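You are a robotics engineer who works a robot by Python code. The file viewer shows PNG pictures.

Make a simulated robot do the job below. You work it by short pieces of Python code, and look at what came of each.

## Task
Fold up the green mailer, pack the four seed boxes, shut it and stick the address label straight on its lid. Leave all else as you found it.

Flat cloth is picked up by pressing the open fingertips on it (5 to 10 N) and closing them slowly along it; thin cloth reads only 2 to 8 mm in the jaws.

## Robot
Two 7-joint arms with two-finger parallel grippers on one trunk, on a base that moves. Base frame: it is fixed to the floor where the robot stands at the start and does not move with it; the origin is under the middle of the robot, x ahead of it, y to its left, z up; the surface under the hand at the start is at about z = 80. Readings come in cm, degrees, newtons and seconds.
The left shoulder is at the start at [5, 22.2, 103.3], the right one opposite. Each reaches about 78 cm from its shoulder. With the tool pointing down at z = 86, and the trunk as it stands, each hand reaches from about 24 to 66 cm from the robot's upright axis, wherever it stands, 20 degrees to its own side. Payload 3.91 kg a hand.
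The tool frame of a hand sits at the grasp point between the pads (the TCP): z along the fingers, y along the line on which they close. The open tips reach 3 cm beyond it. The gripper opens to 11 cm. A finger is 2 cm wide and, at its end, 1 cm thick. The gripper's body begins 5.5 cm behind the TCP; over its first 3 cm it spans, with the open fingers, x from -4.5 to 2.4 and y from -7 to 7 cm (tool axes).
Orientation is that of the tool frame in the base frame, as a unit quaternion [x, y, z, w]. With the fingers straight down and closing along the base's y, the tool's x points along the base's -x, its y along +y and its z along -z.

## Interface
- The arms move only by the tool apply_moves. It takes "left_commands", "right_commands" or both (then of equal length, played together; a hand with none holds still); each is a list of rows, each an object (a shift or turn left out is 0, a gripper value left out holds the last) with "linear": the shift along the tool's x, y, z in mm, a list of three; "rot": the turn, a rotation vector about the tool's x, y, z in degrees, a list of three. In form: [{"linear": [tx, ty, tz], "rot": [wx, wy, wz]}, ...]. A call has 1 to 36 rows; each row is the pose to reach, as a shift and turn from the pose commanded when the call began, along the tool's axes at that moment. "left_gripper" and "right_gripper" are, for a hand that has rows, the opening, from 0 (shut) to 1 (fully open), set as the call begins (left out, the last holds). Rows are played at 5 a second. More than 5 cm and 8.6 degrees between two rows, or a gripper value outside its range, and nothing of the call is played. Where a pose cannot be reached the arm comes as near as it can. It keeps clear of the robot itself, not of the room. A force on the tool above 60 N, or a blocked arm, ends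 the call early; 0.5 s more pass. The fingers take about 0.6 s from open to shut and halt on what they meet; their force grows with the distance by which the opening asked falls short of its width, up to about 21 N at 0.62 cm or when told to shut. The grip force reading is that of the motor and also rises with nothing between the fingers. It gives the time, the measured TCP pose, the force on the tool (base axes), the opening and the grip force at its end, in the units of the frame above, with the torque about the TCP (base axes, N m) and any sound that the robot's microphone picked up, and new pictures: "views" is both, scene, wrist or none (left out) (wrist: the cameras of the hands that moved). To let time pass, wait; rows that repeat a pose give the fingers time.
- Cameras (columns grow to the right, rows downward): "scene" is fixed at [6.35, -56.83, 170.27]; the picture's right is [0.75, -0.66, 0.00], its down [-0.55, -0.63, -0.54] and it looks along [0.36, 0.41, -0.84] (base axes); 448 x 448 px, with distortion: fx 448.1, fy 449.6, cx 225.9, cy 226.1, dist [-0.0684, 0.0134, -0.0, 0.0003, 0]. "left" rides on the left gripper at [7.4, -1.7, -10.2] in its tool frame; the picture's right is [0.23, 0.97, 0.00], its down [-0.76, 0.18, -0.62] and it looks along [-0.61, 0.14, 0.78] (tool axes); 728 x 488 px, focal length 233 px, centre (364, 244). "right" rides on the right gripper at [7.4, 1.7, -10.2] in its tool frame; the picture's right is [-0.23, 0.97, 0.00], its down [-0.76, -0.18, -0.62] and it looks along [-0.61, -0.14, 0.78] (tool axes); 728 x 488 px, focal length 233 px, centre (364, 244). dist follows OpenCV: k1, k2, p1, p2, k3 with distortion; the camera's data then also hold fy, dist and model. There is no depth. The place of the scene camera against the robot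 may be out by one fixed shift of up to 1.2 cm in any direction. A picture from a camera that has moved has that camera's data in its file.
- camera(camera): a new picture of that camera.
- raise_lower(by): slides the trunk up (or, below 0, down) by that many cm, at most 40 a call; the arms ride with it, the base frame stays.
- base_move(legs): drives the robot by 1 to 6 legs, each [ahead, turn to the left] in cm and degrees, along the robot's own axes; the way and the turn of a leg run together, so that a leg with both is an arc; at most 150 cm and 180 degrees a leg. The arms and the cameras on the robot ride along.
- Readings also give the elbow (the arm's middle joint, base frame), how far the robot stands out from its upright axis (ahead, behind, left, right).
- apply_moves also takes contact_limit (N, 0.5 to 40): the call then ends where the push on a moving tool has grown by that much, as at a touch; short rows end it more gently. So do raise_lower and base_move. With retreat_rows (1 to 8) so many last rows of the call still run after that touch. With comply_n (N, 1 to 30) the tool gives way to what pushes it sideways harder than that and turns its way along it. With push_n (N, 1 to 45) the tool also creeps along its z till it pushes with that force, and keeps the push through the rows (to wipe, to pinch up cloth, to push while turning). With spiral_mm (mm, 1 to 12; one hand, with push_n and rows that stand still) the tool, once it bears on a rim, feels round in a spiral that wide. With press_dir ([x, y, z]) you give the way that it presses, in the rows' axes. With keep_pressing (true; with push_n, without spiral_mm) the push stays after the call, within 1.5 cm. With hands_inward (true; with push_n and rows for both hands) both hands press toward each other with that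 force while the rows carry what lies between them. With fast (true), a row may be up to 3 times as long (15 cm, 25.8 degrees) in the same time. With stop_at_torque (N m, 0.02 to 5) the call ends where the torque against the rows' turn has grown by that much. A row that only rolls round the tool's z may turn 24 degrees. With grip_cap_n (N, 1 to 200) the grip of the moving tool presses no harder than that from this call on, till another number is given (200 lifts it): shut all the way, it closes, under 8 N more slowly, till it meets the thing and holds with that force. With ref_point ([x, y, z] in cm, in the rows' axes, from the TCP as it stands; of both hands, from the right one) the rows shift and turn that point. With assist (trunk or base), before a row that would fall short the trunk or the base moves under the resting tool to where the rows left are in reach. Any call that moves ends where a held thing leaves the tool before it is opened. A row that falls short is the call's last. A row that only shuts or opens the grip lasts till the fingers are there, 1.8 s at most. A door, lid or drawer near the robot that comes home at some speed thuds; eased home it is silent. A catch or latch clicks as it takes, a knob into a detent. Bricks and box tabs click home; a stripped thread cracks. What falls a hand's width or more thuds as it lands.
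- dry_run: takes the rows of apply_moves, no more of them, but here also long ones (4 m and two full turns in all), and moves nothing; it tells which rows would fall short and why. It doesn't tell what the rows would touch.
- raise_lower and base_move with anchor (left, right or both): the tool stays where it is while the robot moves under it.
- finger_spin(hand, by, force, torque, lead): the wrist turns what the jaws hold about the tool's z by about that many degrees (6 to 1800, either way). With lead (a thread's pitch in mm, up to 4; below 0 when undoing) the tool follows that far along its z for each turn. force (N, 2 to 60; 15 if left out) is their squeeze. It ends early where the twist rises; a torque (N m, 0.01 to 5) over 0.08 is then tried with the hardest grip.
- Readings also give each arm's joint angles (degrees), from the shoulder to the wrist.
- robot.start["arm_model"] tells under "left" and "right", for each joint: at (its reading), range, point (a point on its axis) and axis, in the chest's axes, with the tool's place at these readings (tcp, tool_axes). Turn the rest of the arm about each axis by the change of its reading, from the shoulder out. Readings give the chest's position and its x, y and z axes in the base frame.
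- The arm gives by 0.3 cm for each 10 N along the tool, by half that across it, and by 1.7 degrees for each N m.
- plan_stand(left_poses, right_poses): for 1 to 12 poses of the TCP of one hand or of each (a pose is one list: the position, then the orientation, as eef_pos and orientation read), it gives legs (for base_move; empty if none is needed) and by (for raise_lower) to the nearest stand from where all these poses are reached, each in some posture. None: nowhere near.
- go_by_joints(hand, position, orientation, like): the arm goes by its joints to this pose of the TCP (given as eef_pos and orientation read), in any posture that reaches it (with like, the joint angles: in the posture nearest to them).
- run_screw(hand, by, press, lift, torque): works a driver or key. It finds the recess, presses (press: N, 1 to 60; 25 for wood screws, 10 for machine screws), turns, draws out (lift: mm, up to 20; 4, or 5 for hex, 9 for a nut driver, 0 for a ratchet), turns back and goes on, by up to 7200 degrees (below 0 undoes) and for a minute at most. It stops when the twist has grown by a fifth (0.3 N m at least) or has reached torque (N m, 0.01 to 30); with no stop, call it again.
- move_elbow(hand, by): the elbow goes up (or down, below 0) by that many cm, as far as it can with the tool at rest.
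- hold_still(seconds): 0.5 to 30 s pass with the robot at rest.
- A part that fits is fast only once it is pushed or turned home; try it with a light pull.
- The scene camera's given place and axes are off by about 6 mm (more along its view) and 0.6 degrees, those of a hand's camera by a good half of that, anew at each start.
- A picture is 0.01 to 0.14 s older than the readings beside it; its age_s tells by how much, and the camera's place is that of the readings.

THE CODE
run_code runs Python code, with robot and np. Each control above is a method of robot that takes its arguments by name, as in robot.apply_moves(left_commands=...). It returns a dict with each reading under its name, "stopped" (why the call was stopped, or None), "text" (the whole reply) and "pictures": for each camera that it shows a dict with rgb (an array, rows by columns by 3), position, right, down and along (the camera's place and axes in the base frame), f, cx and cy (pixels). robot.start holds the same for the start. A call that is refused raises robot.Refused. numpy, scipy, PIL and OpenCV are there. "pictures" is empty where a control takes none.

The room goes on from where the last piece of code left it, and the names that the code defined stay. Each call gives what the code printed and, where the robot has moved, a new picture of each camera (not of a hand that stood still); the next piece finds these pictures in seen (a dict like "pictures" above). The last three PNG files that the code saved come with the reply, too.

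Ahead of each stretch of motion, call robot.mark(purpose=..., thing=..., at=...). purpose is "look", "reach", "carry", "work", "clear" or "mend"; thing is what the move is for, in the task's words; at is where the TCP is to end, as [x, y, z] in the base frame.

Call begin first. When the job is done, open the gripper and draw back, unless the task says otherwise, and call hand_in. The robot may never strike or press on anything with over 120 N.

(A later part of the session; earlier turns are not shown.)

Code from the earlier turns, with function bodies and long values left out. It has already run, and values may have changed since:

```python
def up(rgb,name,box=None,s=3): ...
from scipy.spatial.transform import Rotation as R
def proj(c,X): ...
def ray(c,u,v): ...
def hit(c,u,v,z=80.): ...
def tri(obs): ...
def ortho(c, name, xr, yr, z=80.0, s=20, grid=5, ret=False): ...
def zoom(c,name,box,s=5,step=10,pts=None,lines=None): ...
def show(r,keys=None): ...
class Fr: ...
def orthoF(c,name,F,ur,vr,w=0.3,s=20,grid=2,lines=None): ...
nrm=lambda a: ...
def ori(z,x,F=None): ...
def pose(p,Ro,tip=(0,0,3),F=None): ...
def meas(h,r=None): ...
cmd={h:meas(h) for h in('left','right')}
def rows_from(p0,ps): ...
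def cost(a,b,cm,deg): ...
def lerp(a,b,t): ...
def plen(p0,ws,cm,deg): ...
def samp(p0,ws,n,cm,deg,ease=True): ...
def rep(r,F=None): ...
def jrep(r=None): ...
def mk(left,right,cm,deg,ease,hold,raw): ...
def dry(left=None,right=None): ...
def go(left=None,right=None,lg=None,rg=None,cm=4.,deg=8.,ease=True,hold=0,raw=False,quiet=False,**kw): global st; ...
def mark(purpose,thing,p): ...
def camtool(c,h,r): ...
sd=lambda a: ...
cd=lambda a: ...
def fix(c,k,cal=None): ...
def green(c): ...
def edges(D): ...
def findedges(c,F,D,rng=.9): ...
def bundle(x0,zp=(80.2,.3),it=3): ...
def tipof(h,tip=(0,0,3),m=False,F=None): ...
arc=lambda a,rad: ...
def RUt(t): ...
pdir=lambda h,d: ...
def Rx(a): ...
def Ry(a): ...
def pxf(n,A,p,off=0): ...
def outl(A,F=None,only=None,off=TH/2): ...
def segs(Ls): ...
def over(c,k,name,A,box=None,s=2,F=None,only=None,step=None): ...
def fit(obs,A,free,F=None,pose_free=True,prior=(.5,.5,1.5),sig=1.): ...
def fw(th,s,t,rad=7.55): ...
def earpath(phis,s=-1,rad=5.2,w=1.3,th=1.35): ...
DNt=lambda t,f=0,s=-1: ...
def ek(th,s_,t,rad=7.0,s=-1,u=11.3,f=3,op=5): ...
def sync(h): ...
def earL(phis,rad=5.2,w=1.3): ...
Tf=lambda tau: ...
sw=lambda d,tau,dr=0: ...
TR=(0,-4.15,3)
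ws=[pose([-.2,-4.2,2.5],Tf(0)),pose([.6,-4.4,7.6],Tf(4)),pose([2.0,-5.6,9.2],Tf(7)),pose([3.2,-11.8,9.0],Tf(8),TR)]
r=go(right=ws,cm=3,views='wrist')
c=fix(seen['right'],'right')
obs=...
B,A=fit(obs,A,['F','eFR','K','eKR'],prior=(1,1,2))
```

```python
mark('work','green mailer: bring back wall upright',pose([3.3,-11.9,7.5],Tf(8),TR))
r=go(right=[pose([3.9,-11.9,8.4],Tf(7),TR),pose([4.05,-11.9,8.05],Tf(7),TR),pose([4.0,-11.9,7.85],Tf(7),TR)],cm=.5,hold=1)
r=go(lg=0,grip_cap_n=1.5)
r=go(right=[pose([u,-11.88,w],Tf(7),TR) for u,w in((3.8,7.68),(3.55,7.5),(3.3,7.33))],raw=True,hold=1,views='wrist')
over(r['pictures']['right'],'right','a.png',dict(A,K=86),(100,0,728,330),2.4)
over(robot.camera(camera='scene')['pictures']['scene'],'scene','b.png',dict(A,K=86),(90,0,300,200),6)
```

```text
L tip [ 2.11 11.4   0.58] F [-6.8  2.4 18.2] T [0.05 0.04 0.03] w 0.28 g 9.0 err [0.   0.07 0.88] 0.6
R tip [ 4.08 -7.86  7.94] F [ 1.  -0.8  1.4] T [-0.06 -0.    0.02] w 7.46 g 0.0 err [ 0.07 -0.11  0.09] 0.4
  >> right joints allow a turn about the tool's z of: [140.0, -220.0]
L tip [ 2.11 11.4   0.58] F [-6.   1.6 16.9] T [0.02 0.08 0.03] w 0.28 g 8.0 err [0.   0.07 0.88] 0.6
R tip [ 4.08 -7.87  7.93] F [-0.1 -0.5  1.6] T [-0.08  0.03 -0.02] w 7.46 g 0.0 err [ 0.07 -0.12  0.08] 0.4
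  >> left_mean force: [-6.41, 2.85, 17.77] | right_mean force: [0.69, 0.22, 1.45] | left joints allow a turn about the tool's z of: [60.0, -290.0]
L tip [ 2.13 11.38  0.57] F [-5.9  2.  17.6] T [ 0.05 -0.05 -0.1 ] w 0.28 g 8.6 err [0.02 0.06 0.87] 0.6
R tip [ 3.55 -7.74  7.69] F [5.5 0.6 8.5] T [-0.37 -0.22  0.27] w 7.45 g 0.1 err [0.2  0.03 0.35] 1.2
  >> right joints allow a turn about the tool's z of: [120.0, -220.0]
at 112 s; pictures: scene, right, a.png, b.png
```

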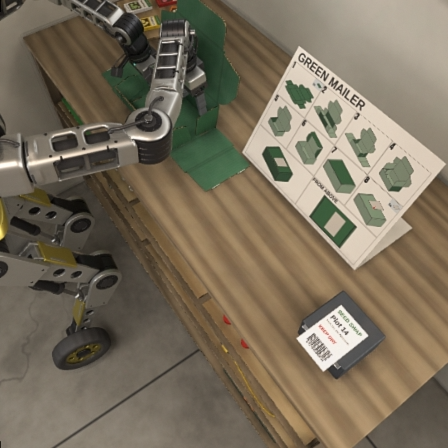

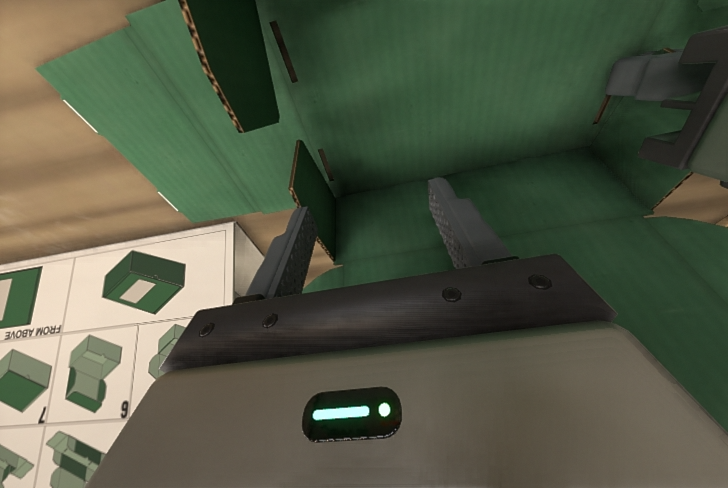

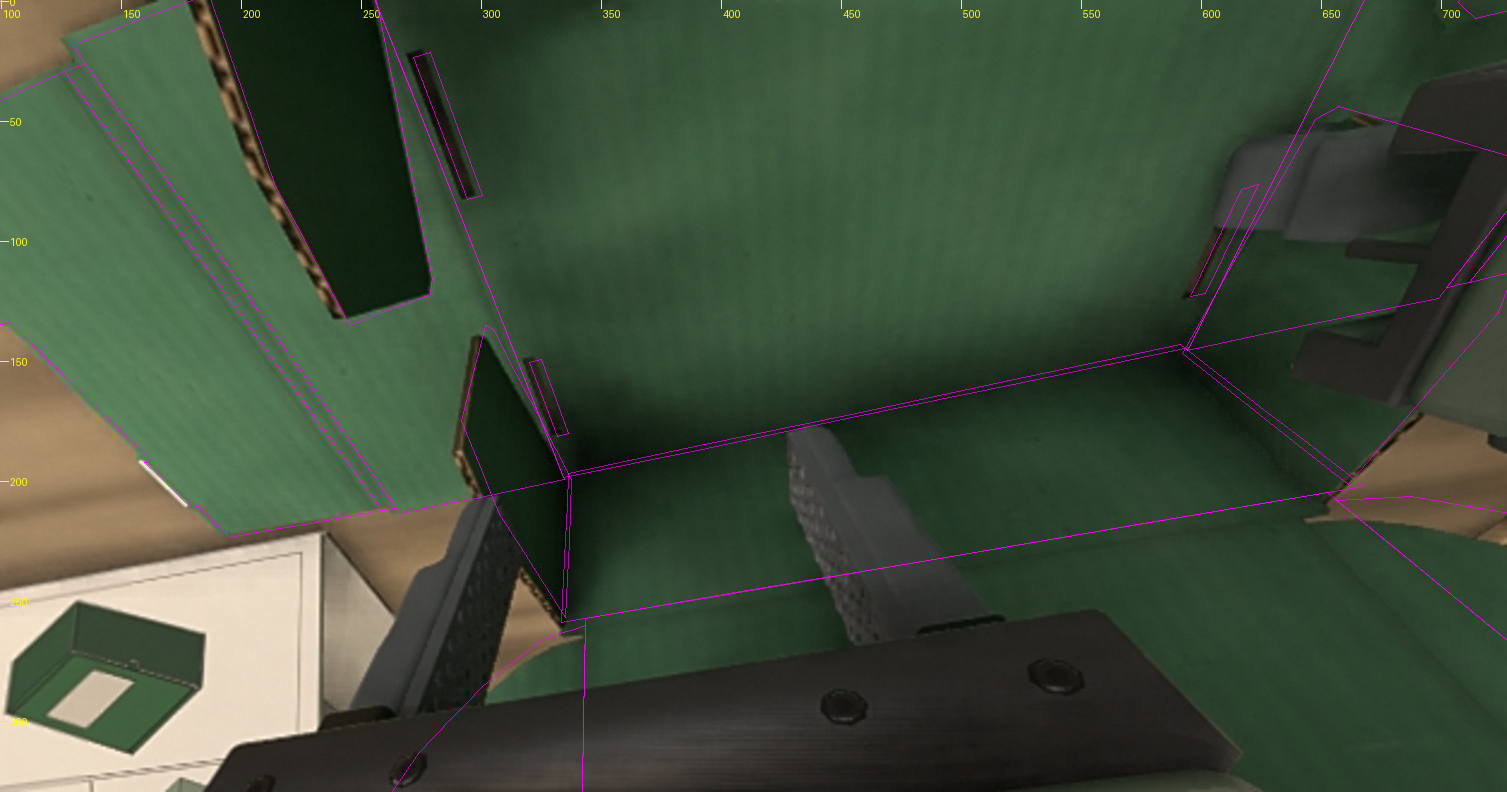

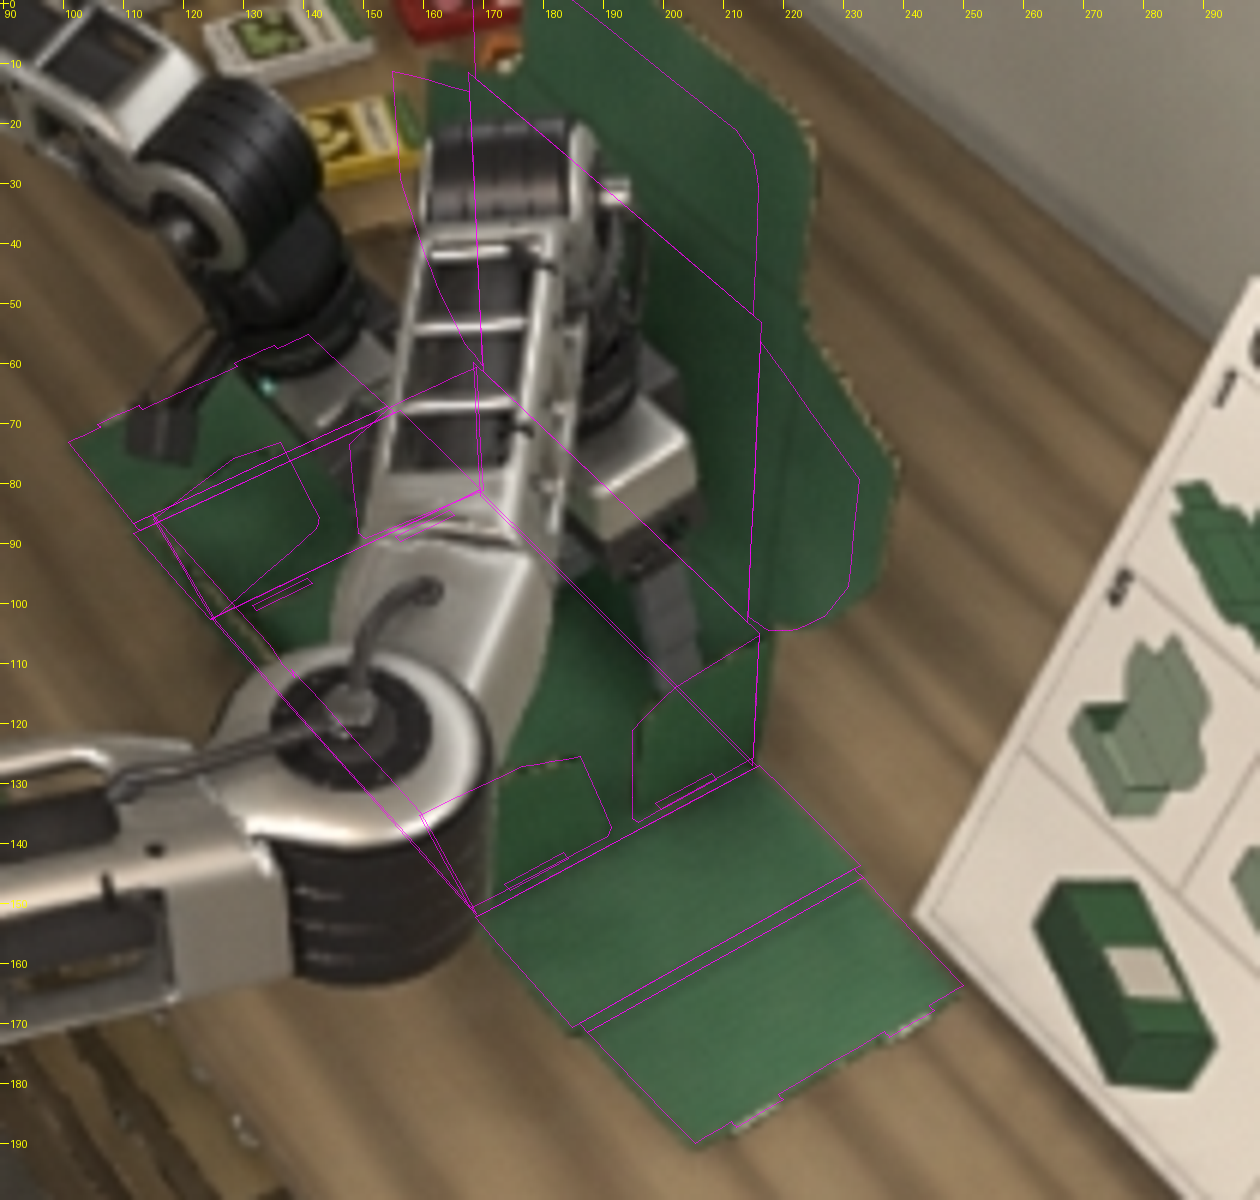

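```python
r=go(lg=.55,grip_cap_n=200,hold=1,views='both')
over(r['pictures']['right'],'right','a.png',dict(A,K=86),(100,0,728,330),2.4)
over(r['pictures']['scene'],'scene','b.png',dict(A,K=86),(90,0,300,200),6)
```

```text
L tip [ 2.04 11.38  0.59] F [0.7 0.3 2.2] T [ 0.03  0.01 -0.01] w 0.56 g 0.6 err [-0.03  0.06  0.9 ] 0.4
R tip [ 3.34 -7.65  7.66] F [-1.  -0.4  9. ] T [-0.39 -0.04 -0.09] w 7.46 g 0.0 err [0.02 0.12 0.33] 0.8
  >> left_mean force: [0.53, -0.19, 1.01] | right_mean force: [-0.78, 0.57, 8.91] | left joints allow a turn about the tool's z of: [60.0, -290.0]
Traceback (most recent call last):
  File "code49", line 3, in <module>
    over(r['pictures']['right'],'right','a.png',dict(A,K=86),(100,0,728,330),2.4)
         ~~~~~~~~~~~~~^^^^^^^^^
KeyError: 'right'
at 114 s; pictures: scene
```

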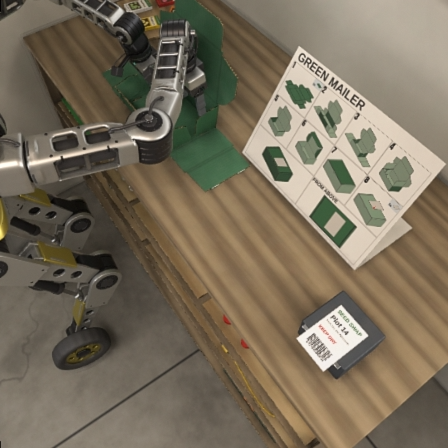

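```python
def cam(k): return robot.camera(camera=k)['pictures'][k]
cr,cl,cs=cam('right'),cam('left'),cam('scene')
over(cr,'right','a.png',dict(A,K=84),(100,0,728,330),2.4)
over(cs,'scene','b.png',dict(A,K=84),(90,0,300,200),6)
over(cl,'left','c.png',dict(A,K=84),(0,0,728,330),2)
```

```text
at 114 s; pictures: a.png, b.png, c.png
```

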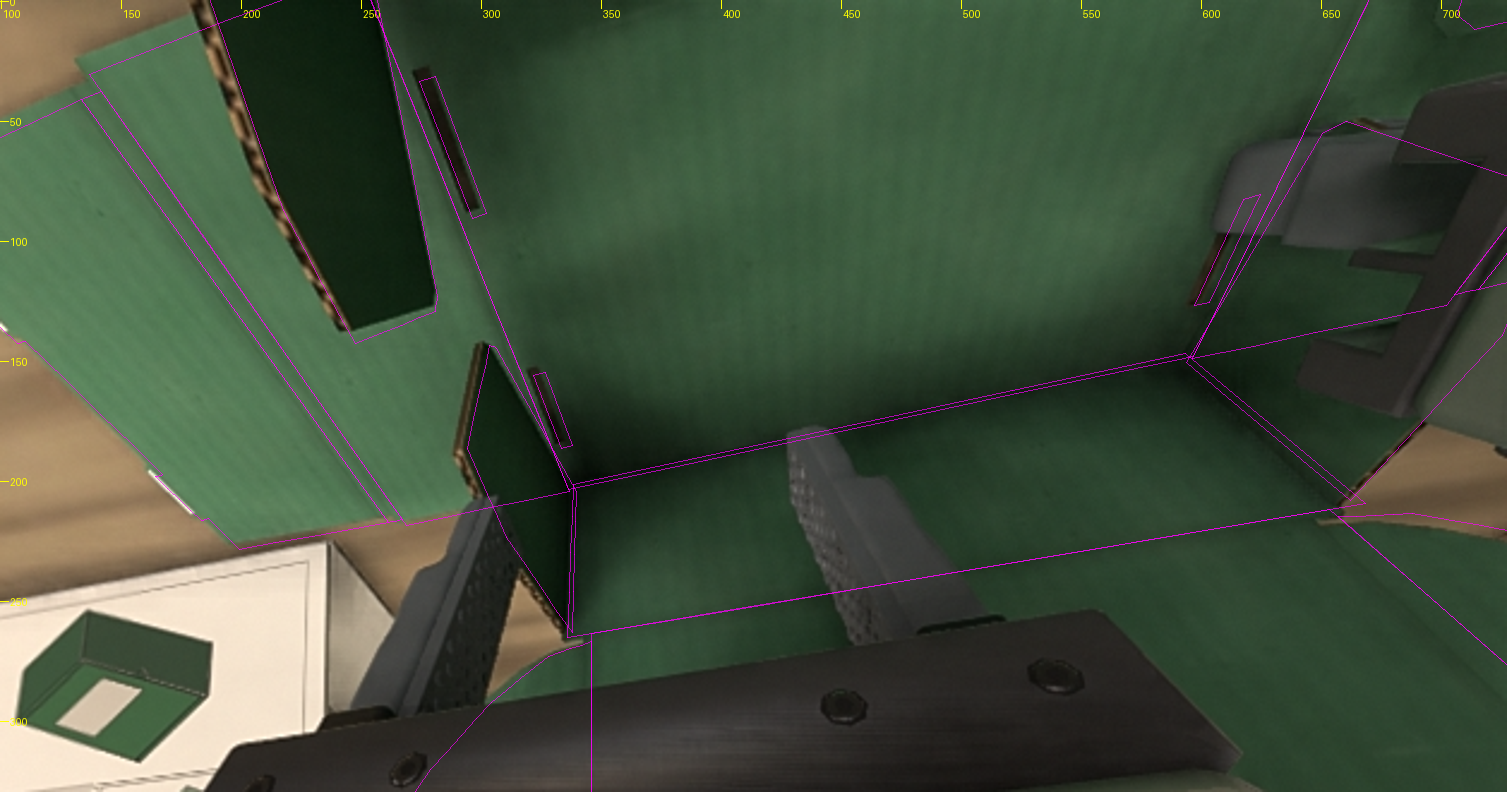

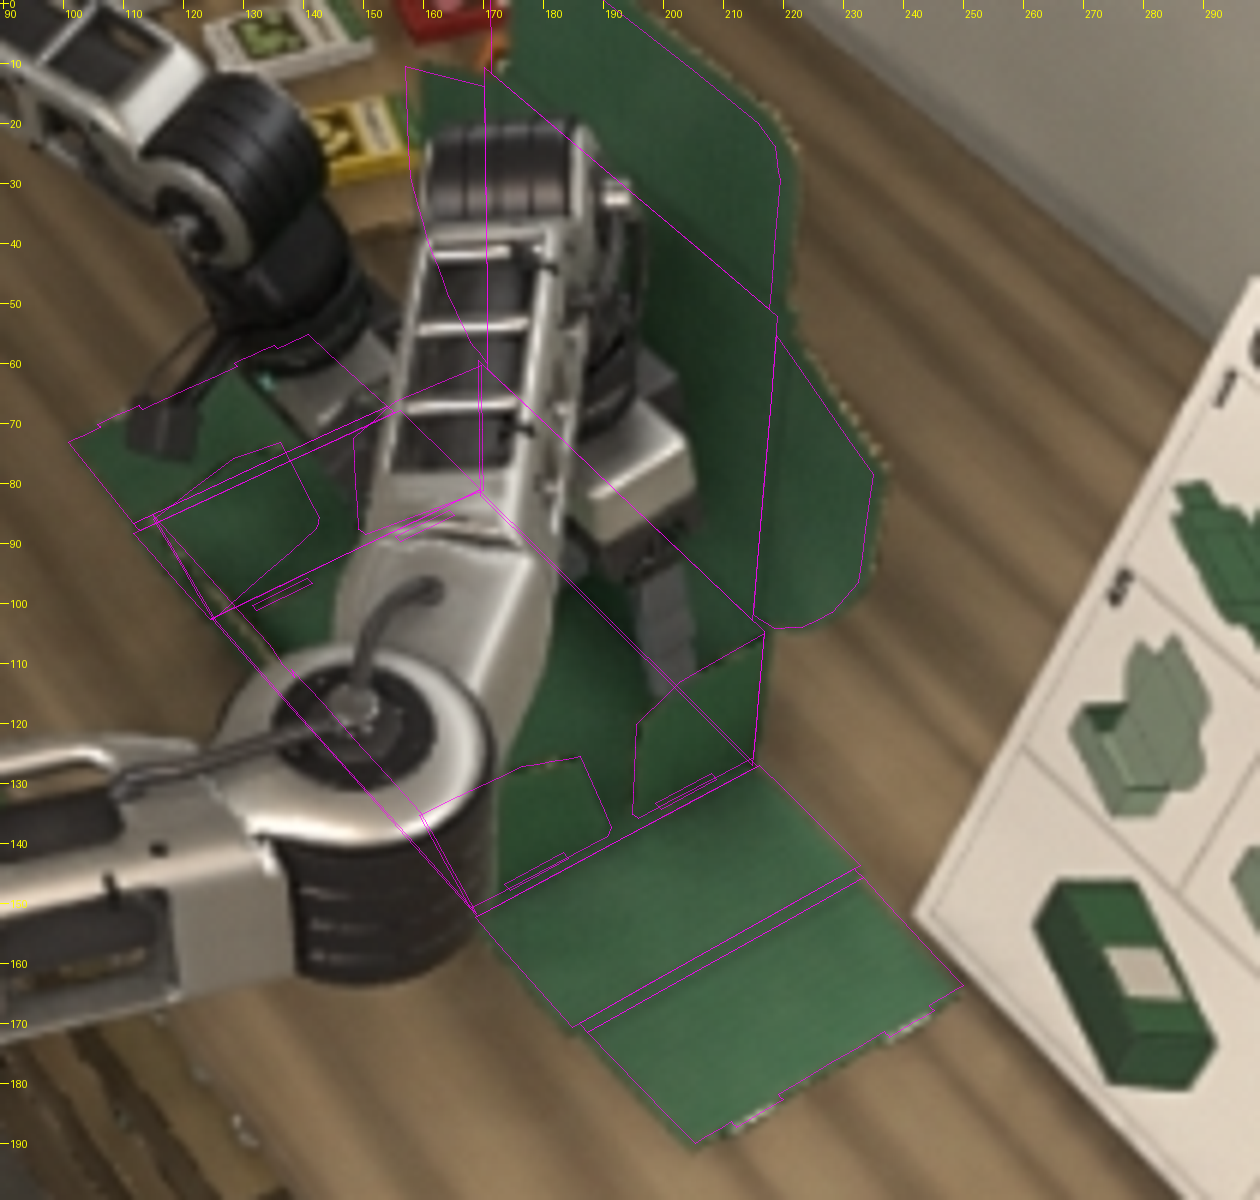

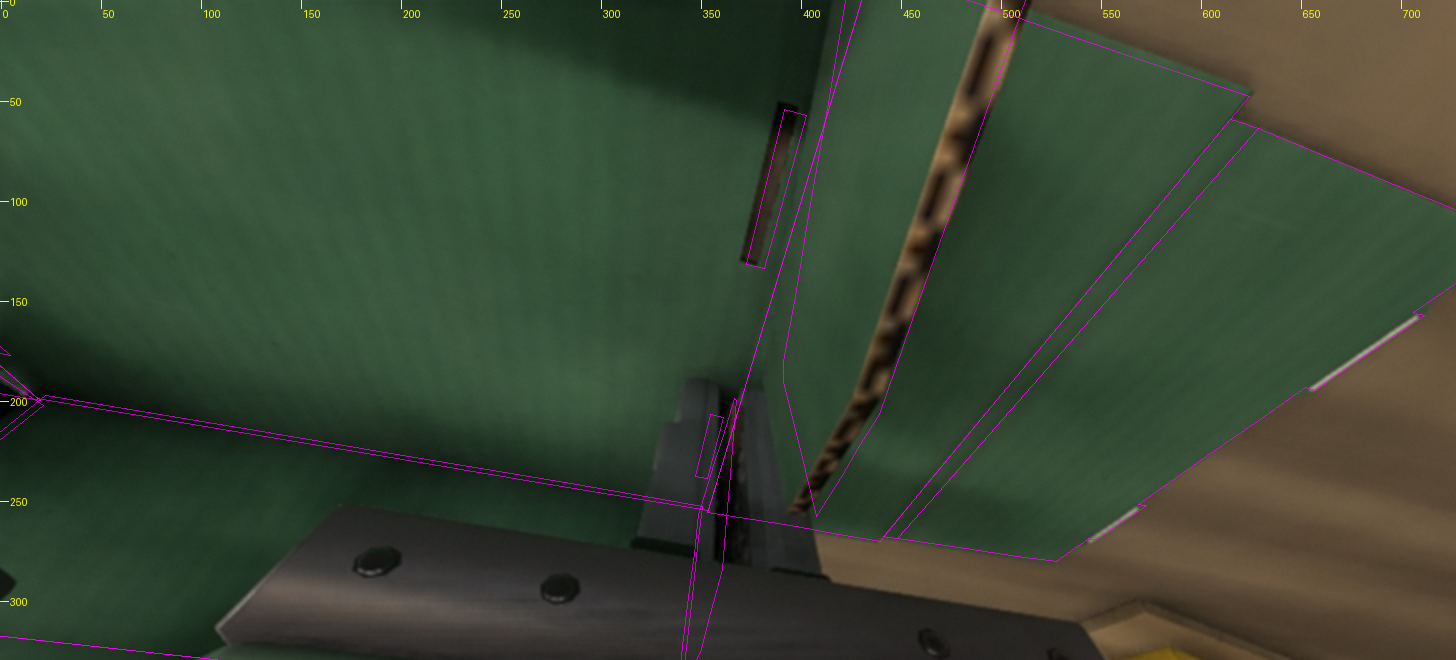

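```python
sync('left'); p=tipof('right',TR); print(p,tipof('left'))
r=go(right=[pose(p+[du,0,dw],Tf(7),TR) for du,dw in((-.2,-.12),(-.42,-.24),(-.6,-.33))],left=[pose([u,11.5,w],Tf(t)) for u,w,t in((2.3,.72,10.5),(2.7,.66,10),(2.8,.45,10))],raw=True,hold=1)
over(cam('scene'),'scene','b.png',dict(A,K=86),(90,0,300,200),6)
over(cam('right'),'right','a.png',dict(A,K=86),(100,0,728,330),2.4)
```

```text
[  3.3  -11.88   7.33] [ 2.03419177 11.37598806  0.48193953]
L tip [ 2.67 11.31  0.38] F [-8.3  3.6 20.1] T [ 0.04  0.35 -0.05] w 0.55 g 0.1 err [-0.15 -0.2  -0.07] 0.5
R tip [ 2.63 -7.73  7.34] F [-1.1 -1.5  7.3] T [-0.34 -0.04 -0.1 ] w 7.49 g 0.5 err [-0.08  0.04  0.33] 1.0
  >> left joints allow a turn about the tool's z of: [60.0, -290.0] | right joints allow a turn about the tool's z of: [120.0, -220.0]
at 116 s; pictures: scene, right, left, b.png, a.png
```

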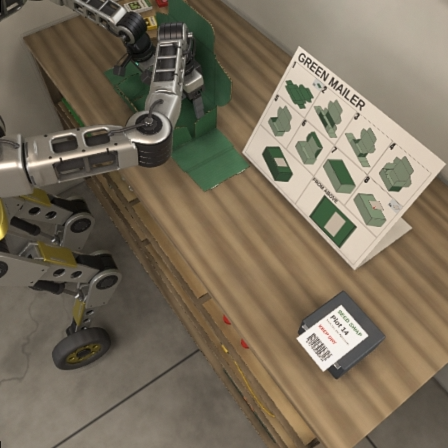

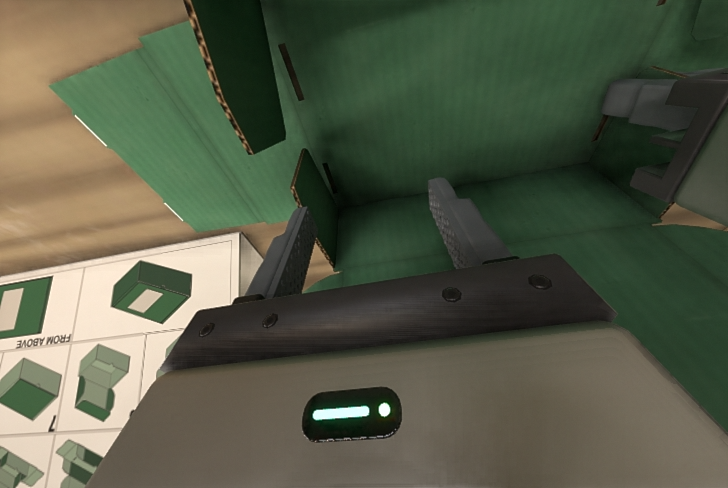

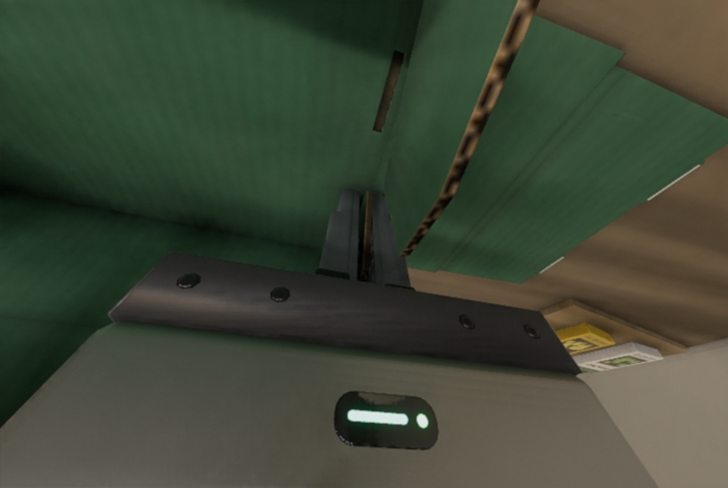

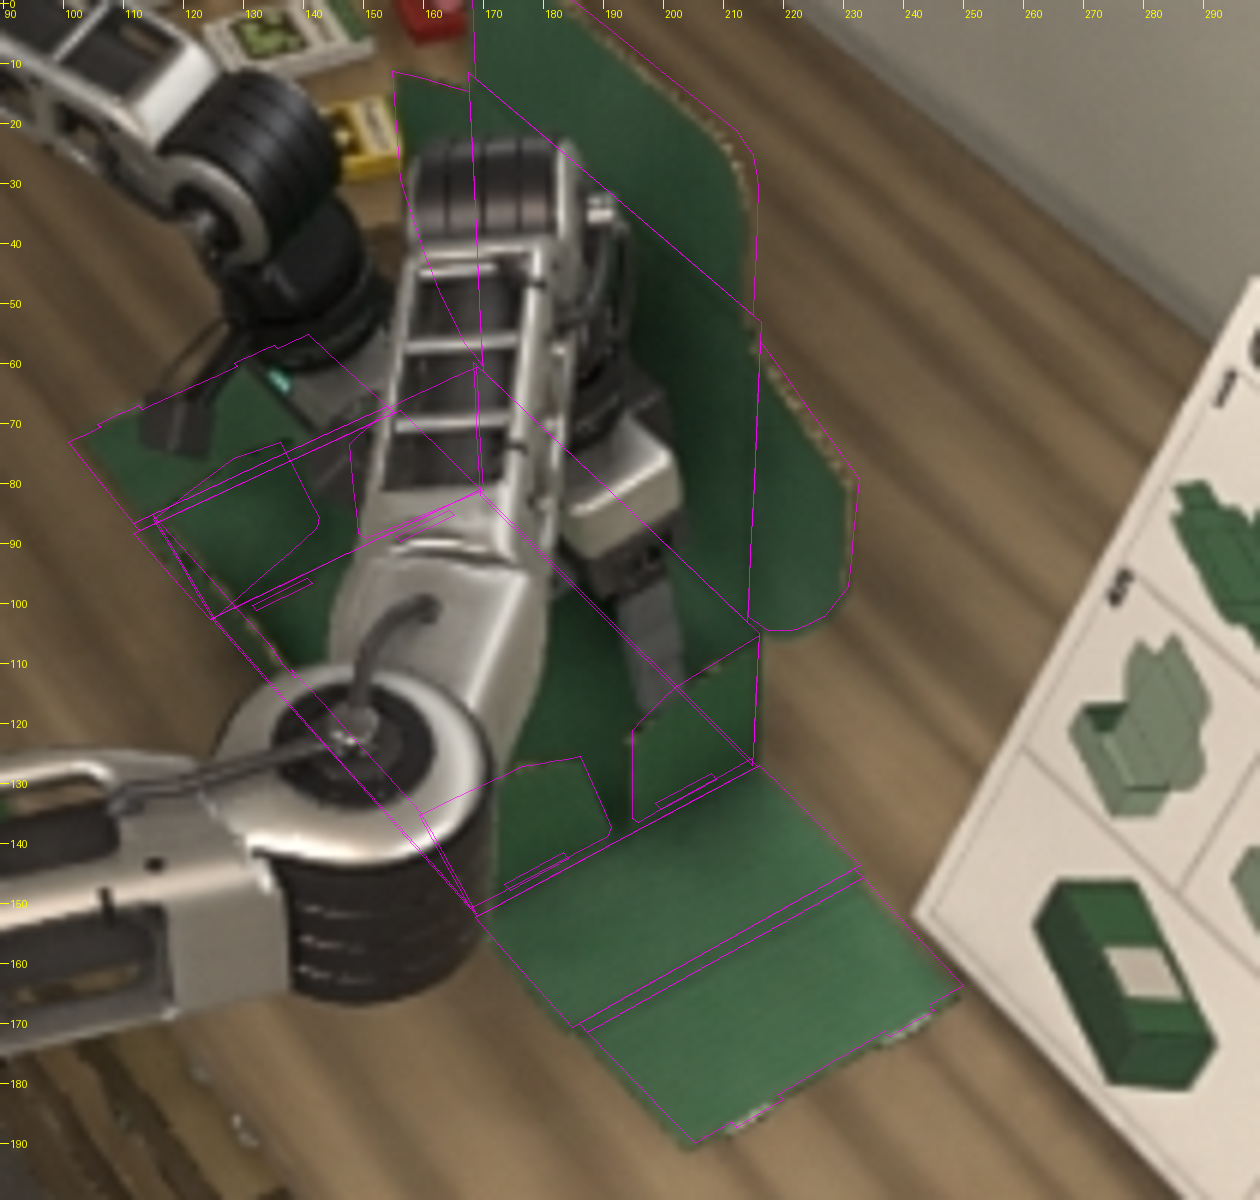

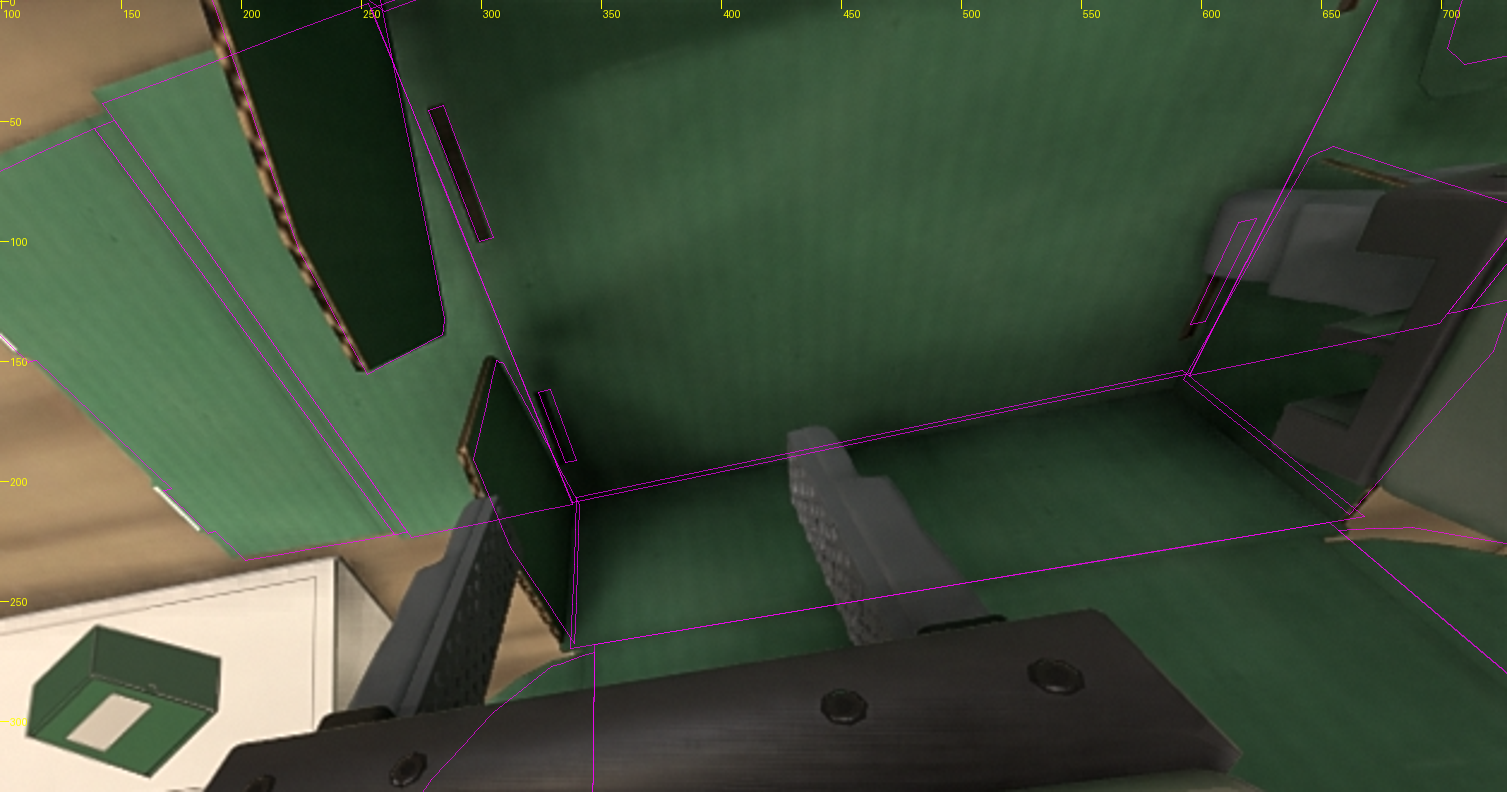

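```python
r=go(lg=0,hold=1)
sync('left')
c=fix(cam('right'),'right')
obs=[(c,(290.5,71.5),'base',(-4.05,-11.17)),(c,(50,86),'iR',(-7.05,-27.6)),(c,(197,231.5),'iR',(7.05,-27.6)),(c,(340,271),'K',(15.3,-10.7)),(c,(652,224),'K',(15.3,10.7)),(c,(593.5,140),'base',(5.6,11.17))]
B,A=fit(obs,A,['K'],prior=(1,1,2))
def rot_about(p,pt,axis,deg,F=None):
    F=F or B; Q=R.from_rotvec(F.R@nrm(axis)*deg,degrees=True); c=F.w(pt); return (c+Q.apply(p[0]-c),Q*p[1])
L0=cmd['left']; print(tipof('left'),tipof('left',m=True))
pe=pose([-.5,-28.6,1.2],DNt(45))
wr=[pose([2.4,-12.2,9.2],Tf(7),TR),pose([1,-15,10],DNt(12)),pose([-.5,-25,7],DNt(33)),pose([-.5,-29,3],DNt(43)),pe]
dry(right=wr)
mark('reach','green mailer: right side flap',pe)
r=go(right=wr[:1],cm=1.5,quiet=True)
r=go(right=wr[1:],left=[rot_about(L0,[0,11.9,0],[1,0,0],-4.5)],rg=0,views='both'); sync('right')
zoom(r['pictures']['right'],'a.png',(200,60,560,300),3.5,20)
over(r['pictures']['scene'],'scene','b.png',A,(90,0,300,220),6)
```

```text
L tip [ 2.72 11.27  0.39] F [-9.4  2.3 19.6] T [ 0.06  0.15 -0.24] w 0.28 g 20.7 err [-0.1  -0.23 -0.06] 0.7
R tip [ 2.61 -7.72  7.32] F [-1.7  0.4  7.9] T [-0.34 -0.01 -0.11] w 7.49 g 0.2 err [-0.1   0.05  0.32] 0.9
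  >> left_mean force: [-8.55, 3.13, 20.14] | right_mean force: [-1.75, -0.57, 7.35] | left joints allow a turn about the tool's z of: [60.0, -290.0]
fit [55.67 25.22 80.  ] -4.77 d [ 0.13 -0.1   0.  ] {'K': np.float64(85.1)} res [ 1.   1.9 -2.4 -0.1  0.5  0.4  4.2 -1.8 -7.1 -1.2  0.1 -0.6]
[ 2.70338604 11.37242803 -0.68285935] [ 2.38975682 11.41191552  0.38972596]
DRY every row is in reach
L tip [ 2.41 11.34  0.47] F [-6.1  1.4 20.4] T [ 0.24 -0.02 -0.12] w 0.28 g 20.9 err [-0.28  0.    1.12] 0.4
R tip [ -0.58 -28.7    1.21] F [-0.3  0.1  0. ] T [0.01 0.02 0.03] w 0.0 g 16.7 err [-0.09 -0.1   0.01] 0.3
  >> left joints allow a turn about the tool's z of: [60.0, -290.0] | right joints allow a turn about the tool's z of: [180.0, -170.0]
at 120 s; pictures: scene, right, left, a.png, b.png
```

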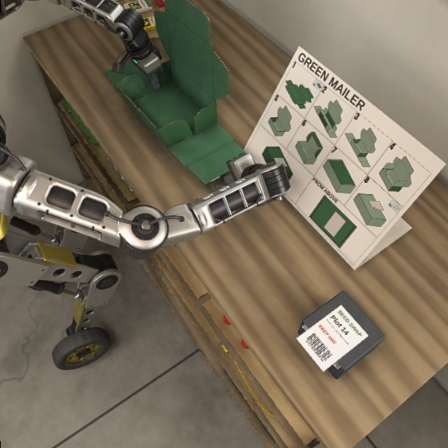

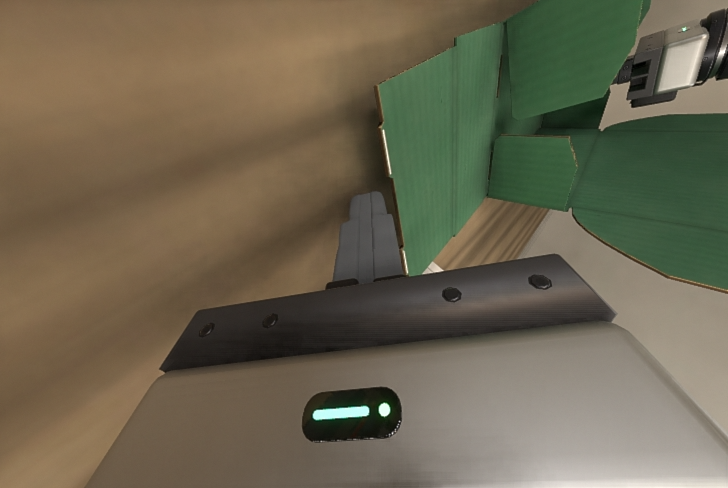

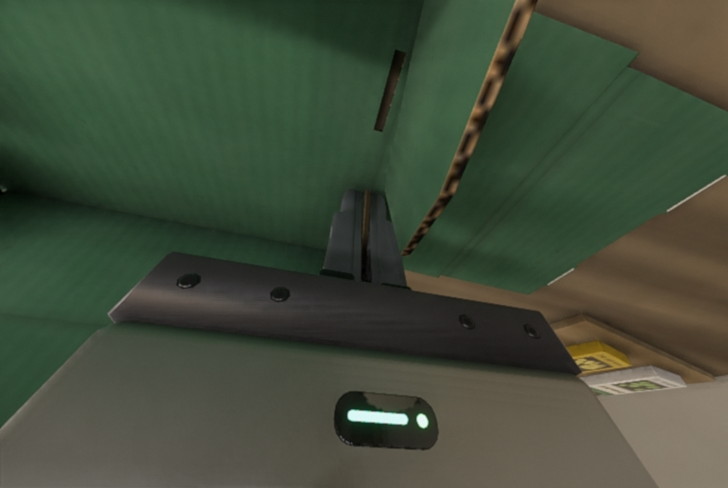

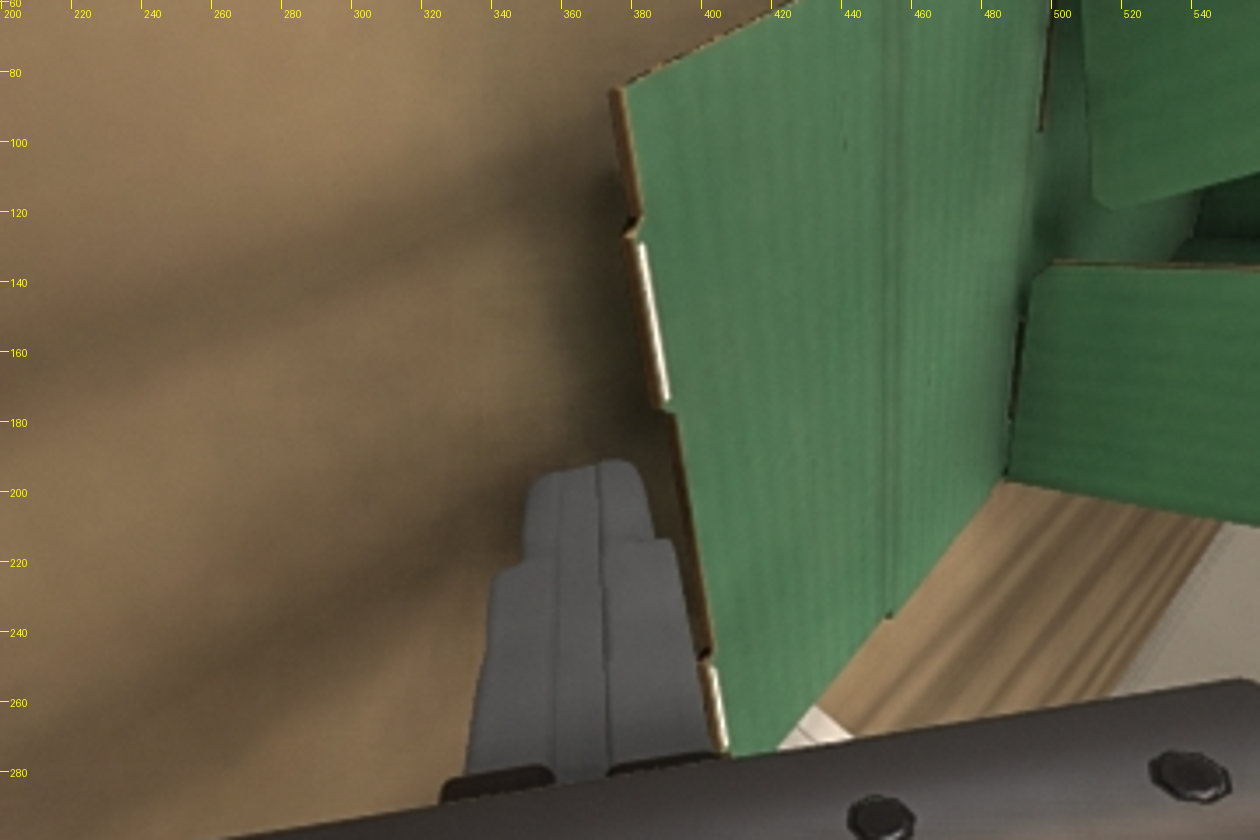

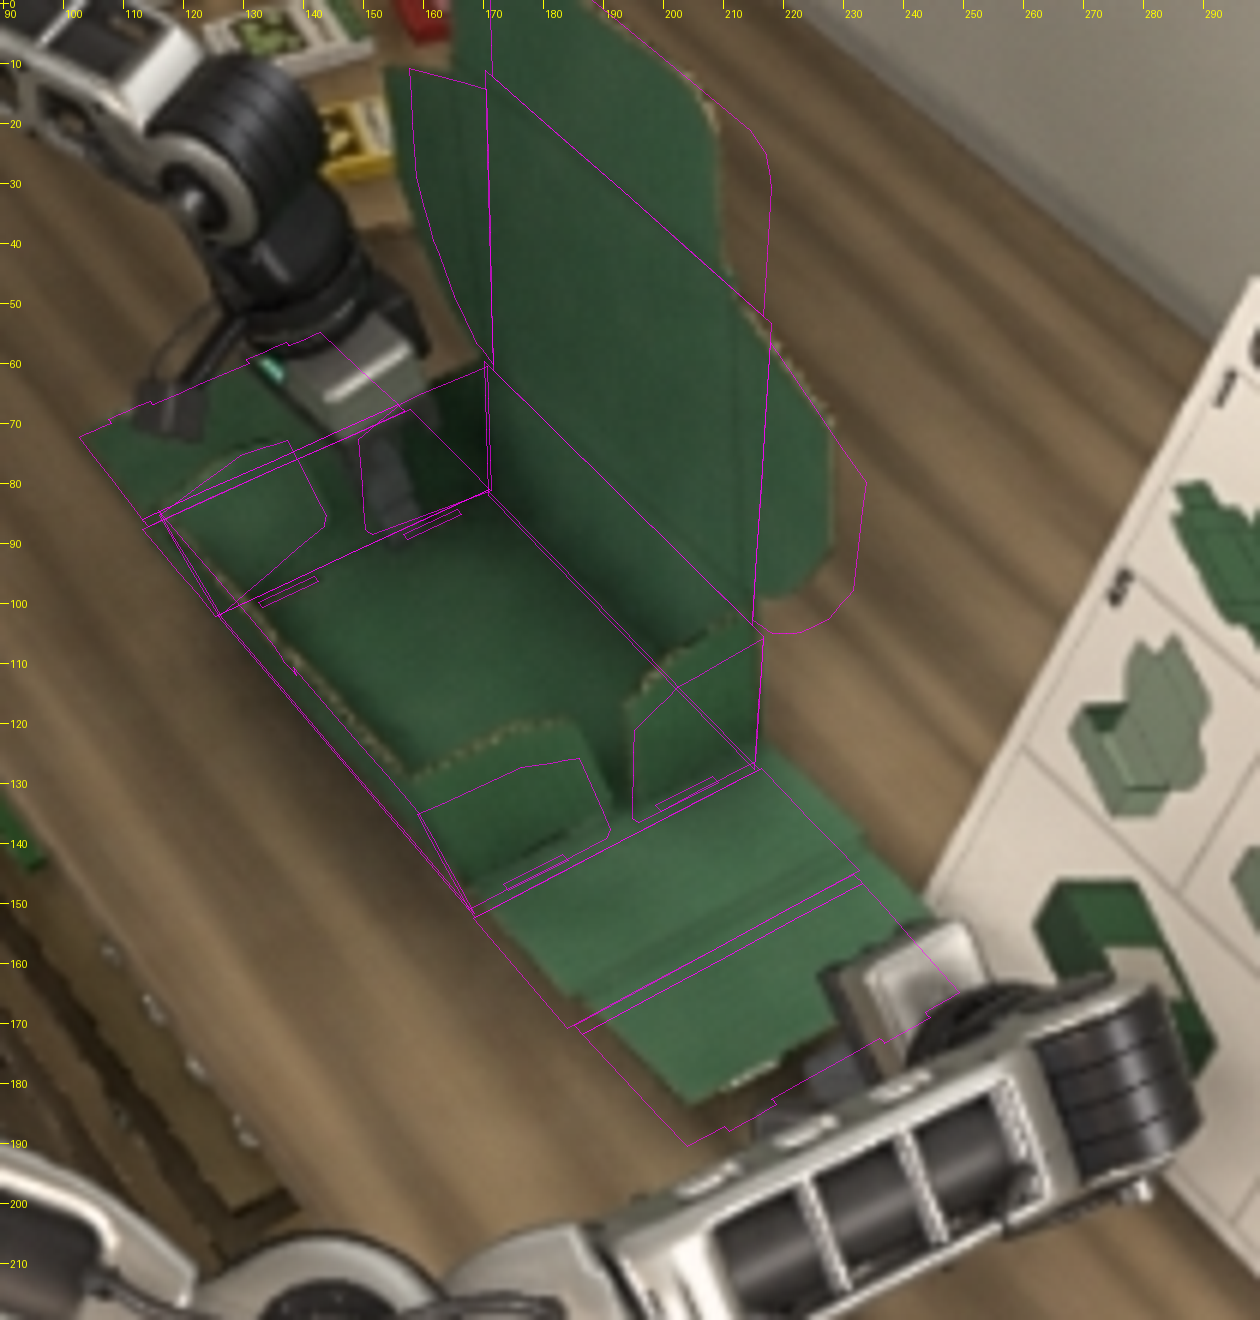

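```python
def sq(th,t,op,rad=14.6,s=-1,u=-.5,f=0):
    x=rad*cd(th)+.35*sd(th); w=.15+rad*sd(th)-.35*cd(th)
    return pose([u,s*(11.8+x),w],DNt(t,f,s),(0,-s*(op/2+.7),2.85))
w1=[pose([-.5,-27.9,1.0],DNt(45)),sq(7,45,0,14.85)]+[sq(a,t,0,rd) for a,t,rd in((10,46,14.7),(14,48,14.6),(19,50,14.6),(25,52,14.5),(31,54,14.5),(37,56,14.4))]
wl=[rot_about(L0,[0,11.9,0],[1,0,0],a) for a in(-4.5,-4.5,-4.5,-3.5,-2,-.7,0,0)]
w2=[sq(a,t,7.2,rd) for a,t,rd in((52,58,14.3),(55,60,14.3),(60,62,14.2),(66,64,14.2),(72,66,14.1),(77,68,14.1),(81,69,14.0))]
dry(right=w1+w2)
mark('work','green mailer: fold right side wall',w2[-1])
r=go(right=w1,left=wl,raw=True,quiet=True)
r=go(right=w2,rg=7.2,raw=True,views='both')
A.update(oR=78,rR=3,iR=3)
over(r['pictures']['right'],'right','a.png',A,(100,0,728,330),2.4)
over(r['pictures']['scene'],'scene','b.png',A,(90,0,300,220),6)
```

```text
DRY every row is in reach
L tip [ 2.39 11.48  0.48] F [-5.3  1.6 19.7] T [ 0.    0.18 -0.14] w 0.28 g 21.2 err [-0.31  0.11  1.16] 0.4
R tip [ -0.25 -15.63   9.75] F [-0.2 -0.5  1.8] T [ 0.08  0.01 -0.01] w 7.24 g 0.5 err [ 0.25  0.11 -0.1 ] 0.2
  >> right joints allow a turn about the tool's z of: [180.0, -180.0]
at 124 s; pictures: scene, right, left, a.png, b.png
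```

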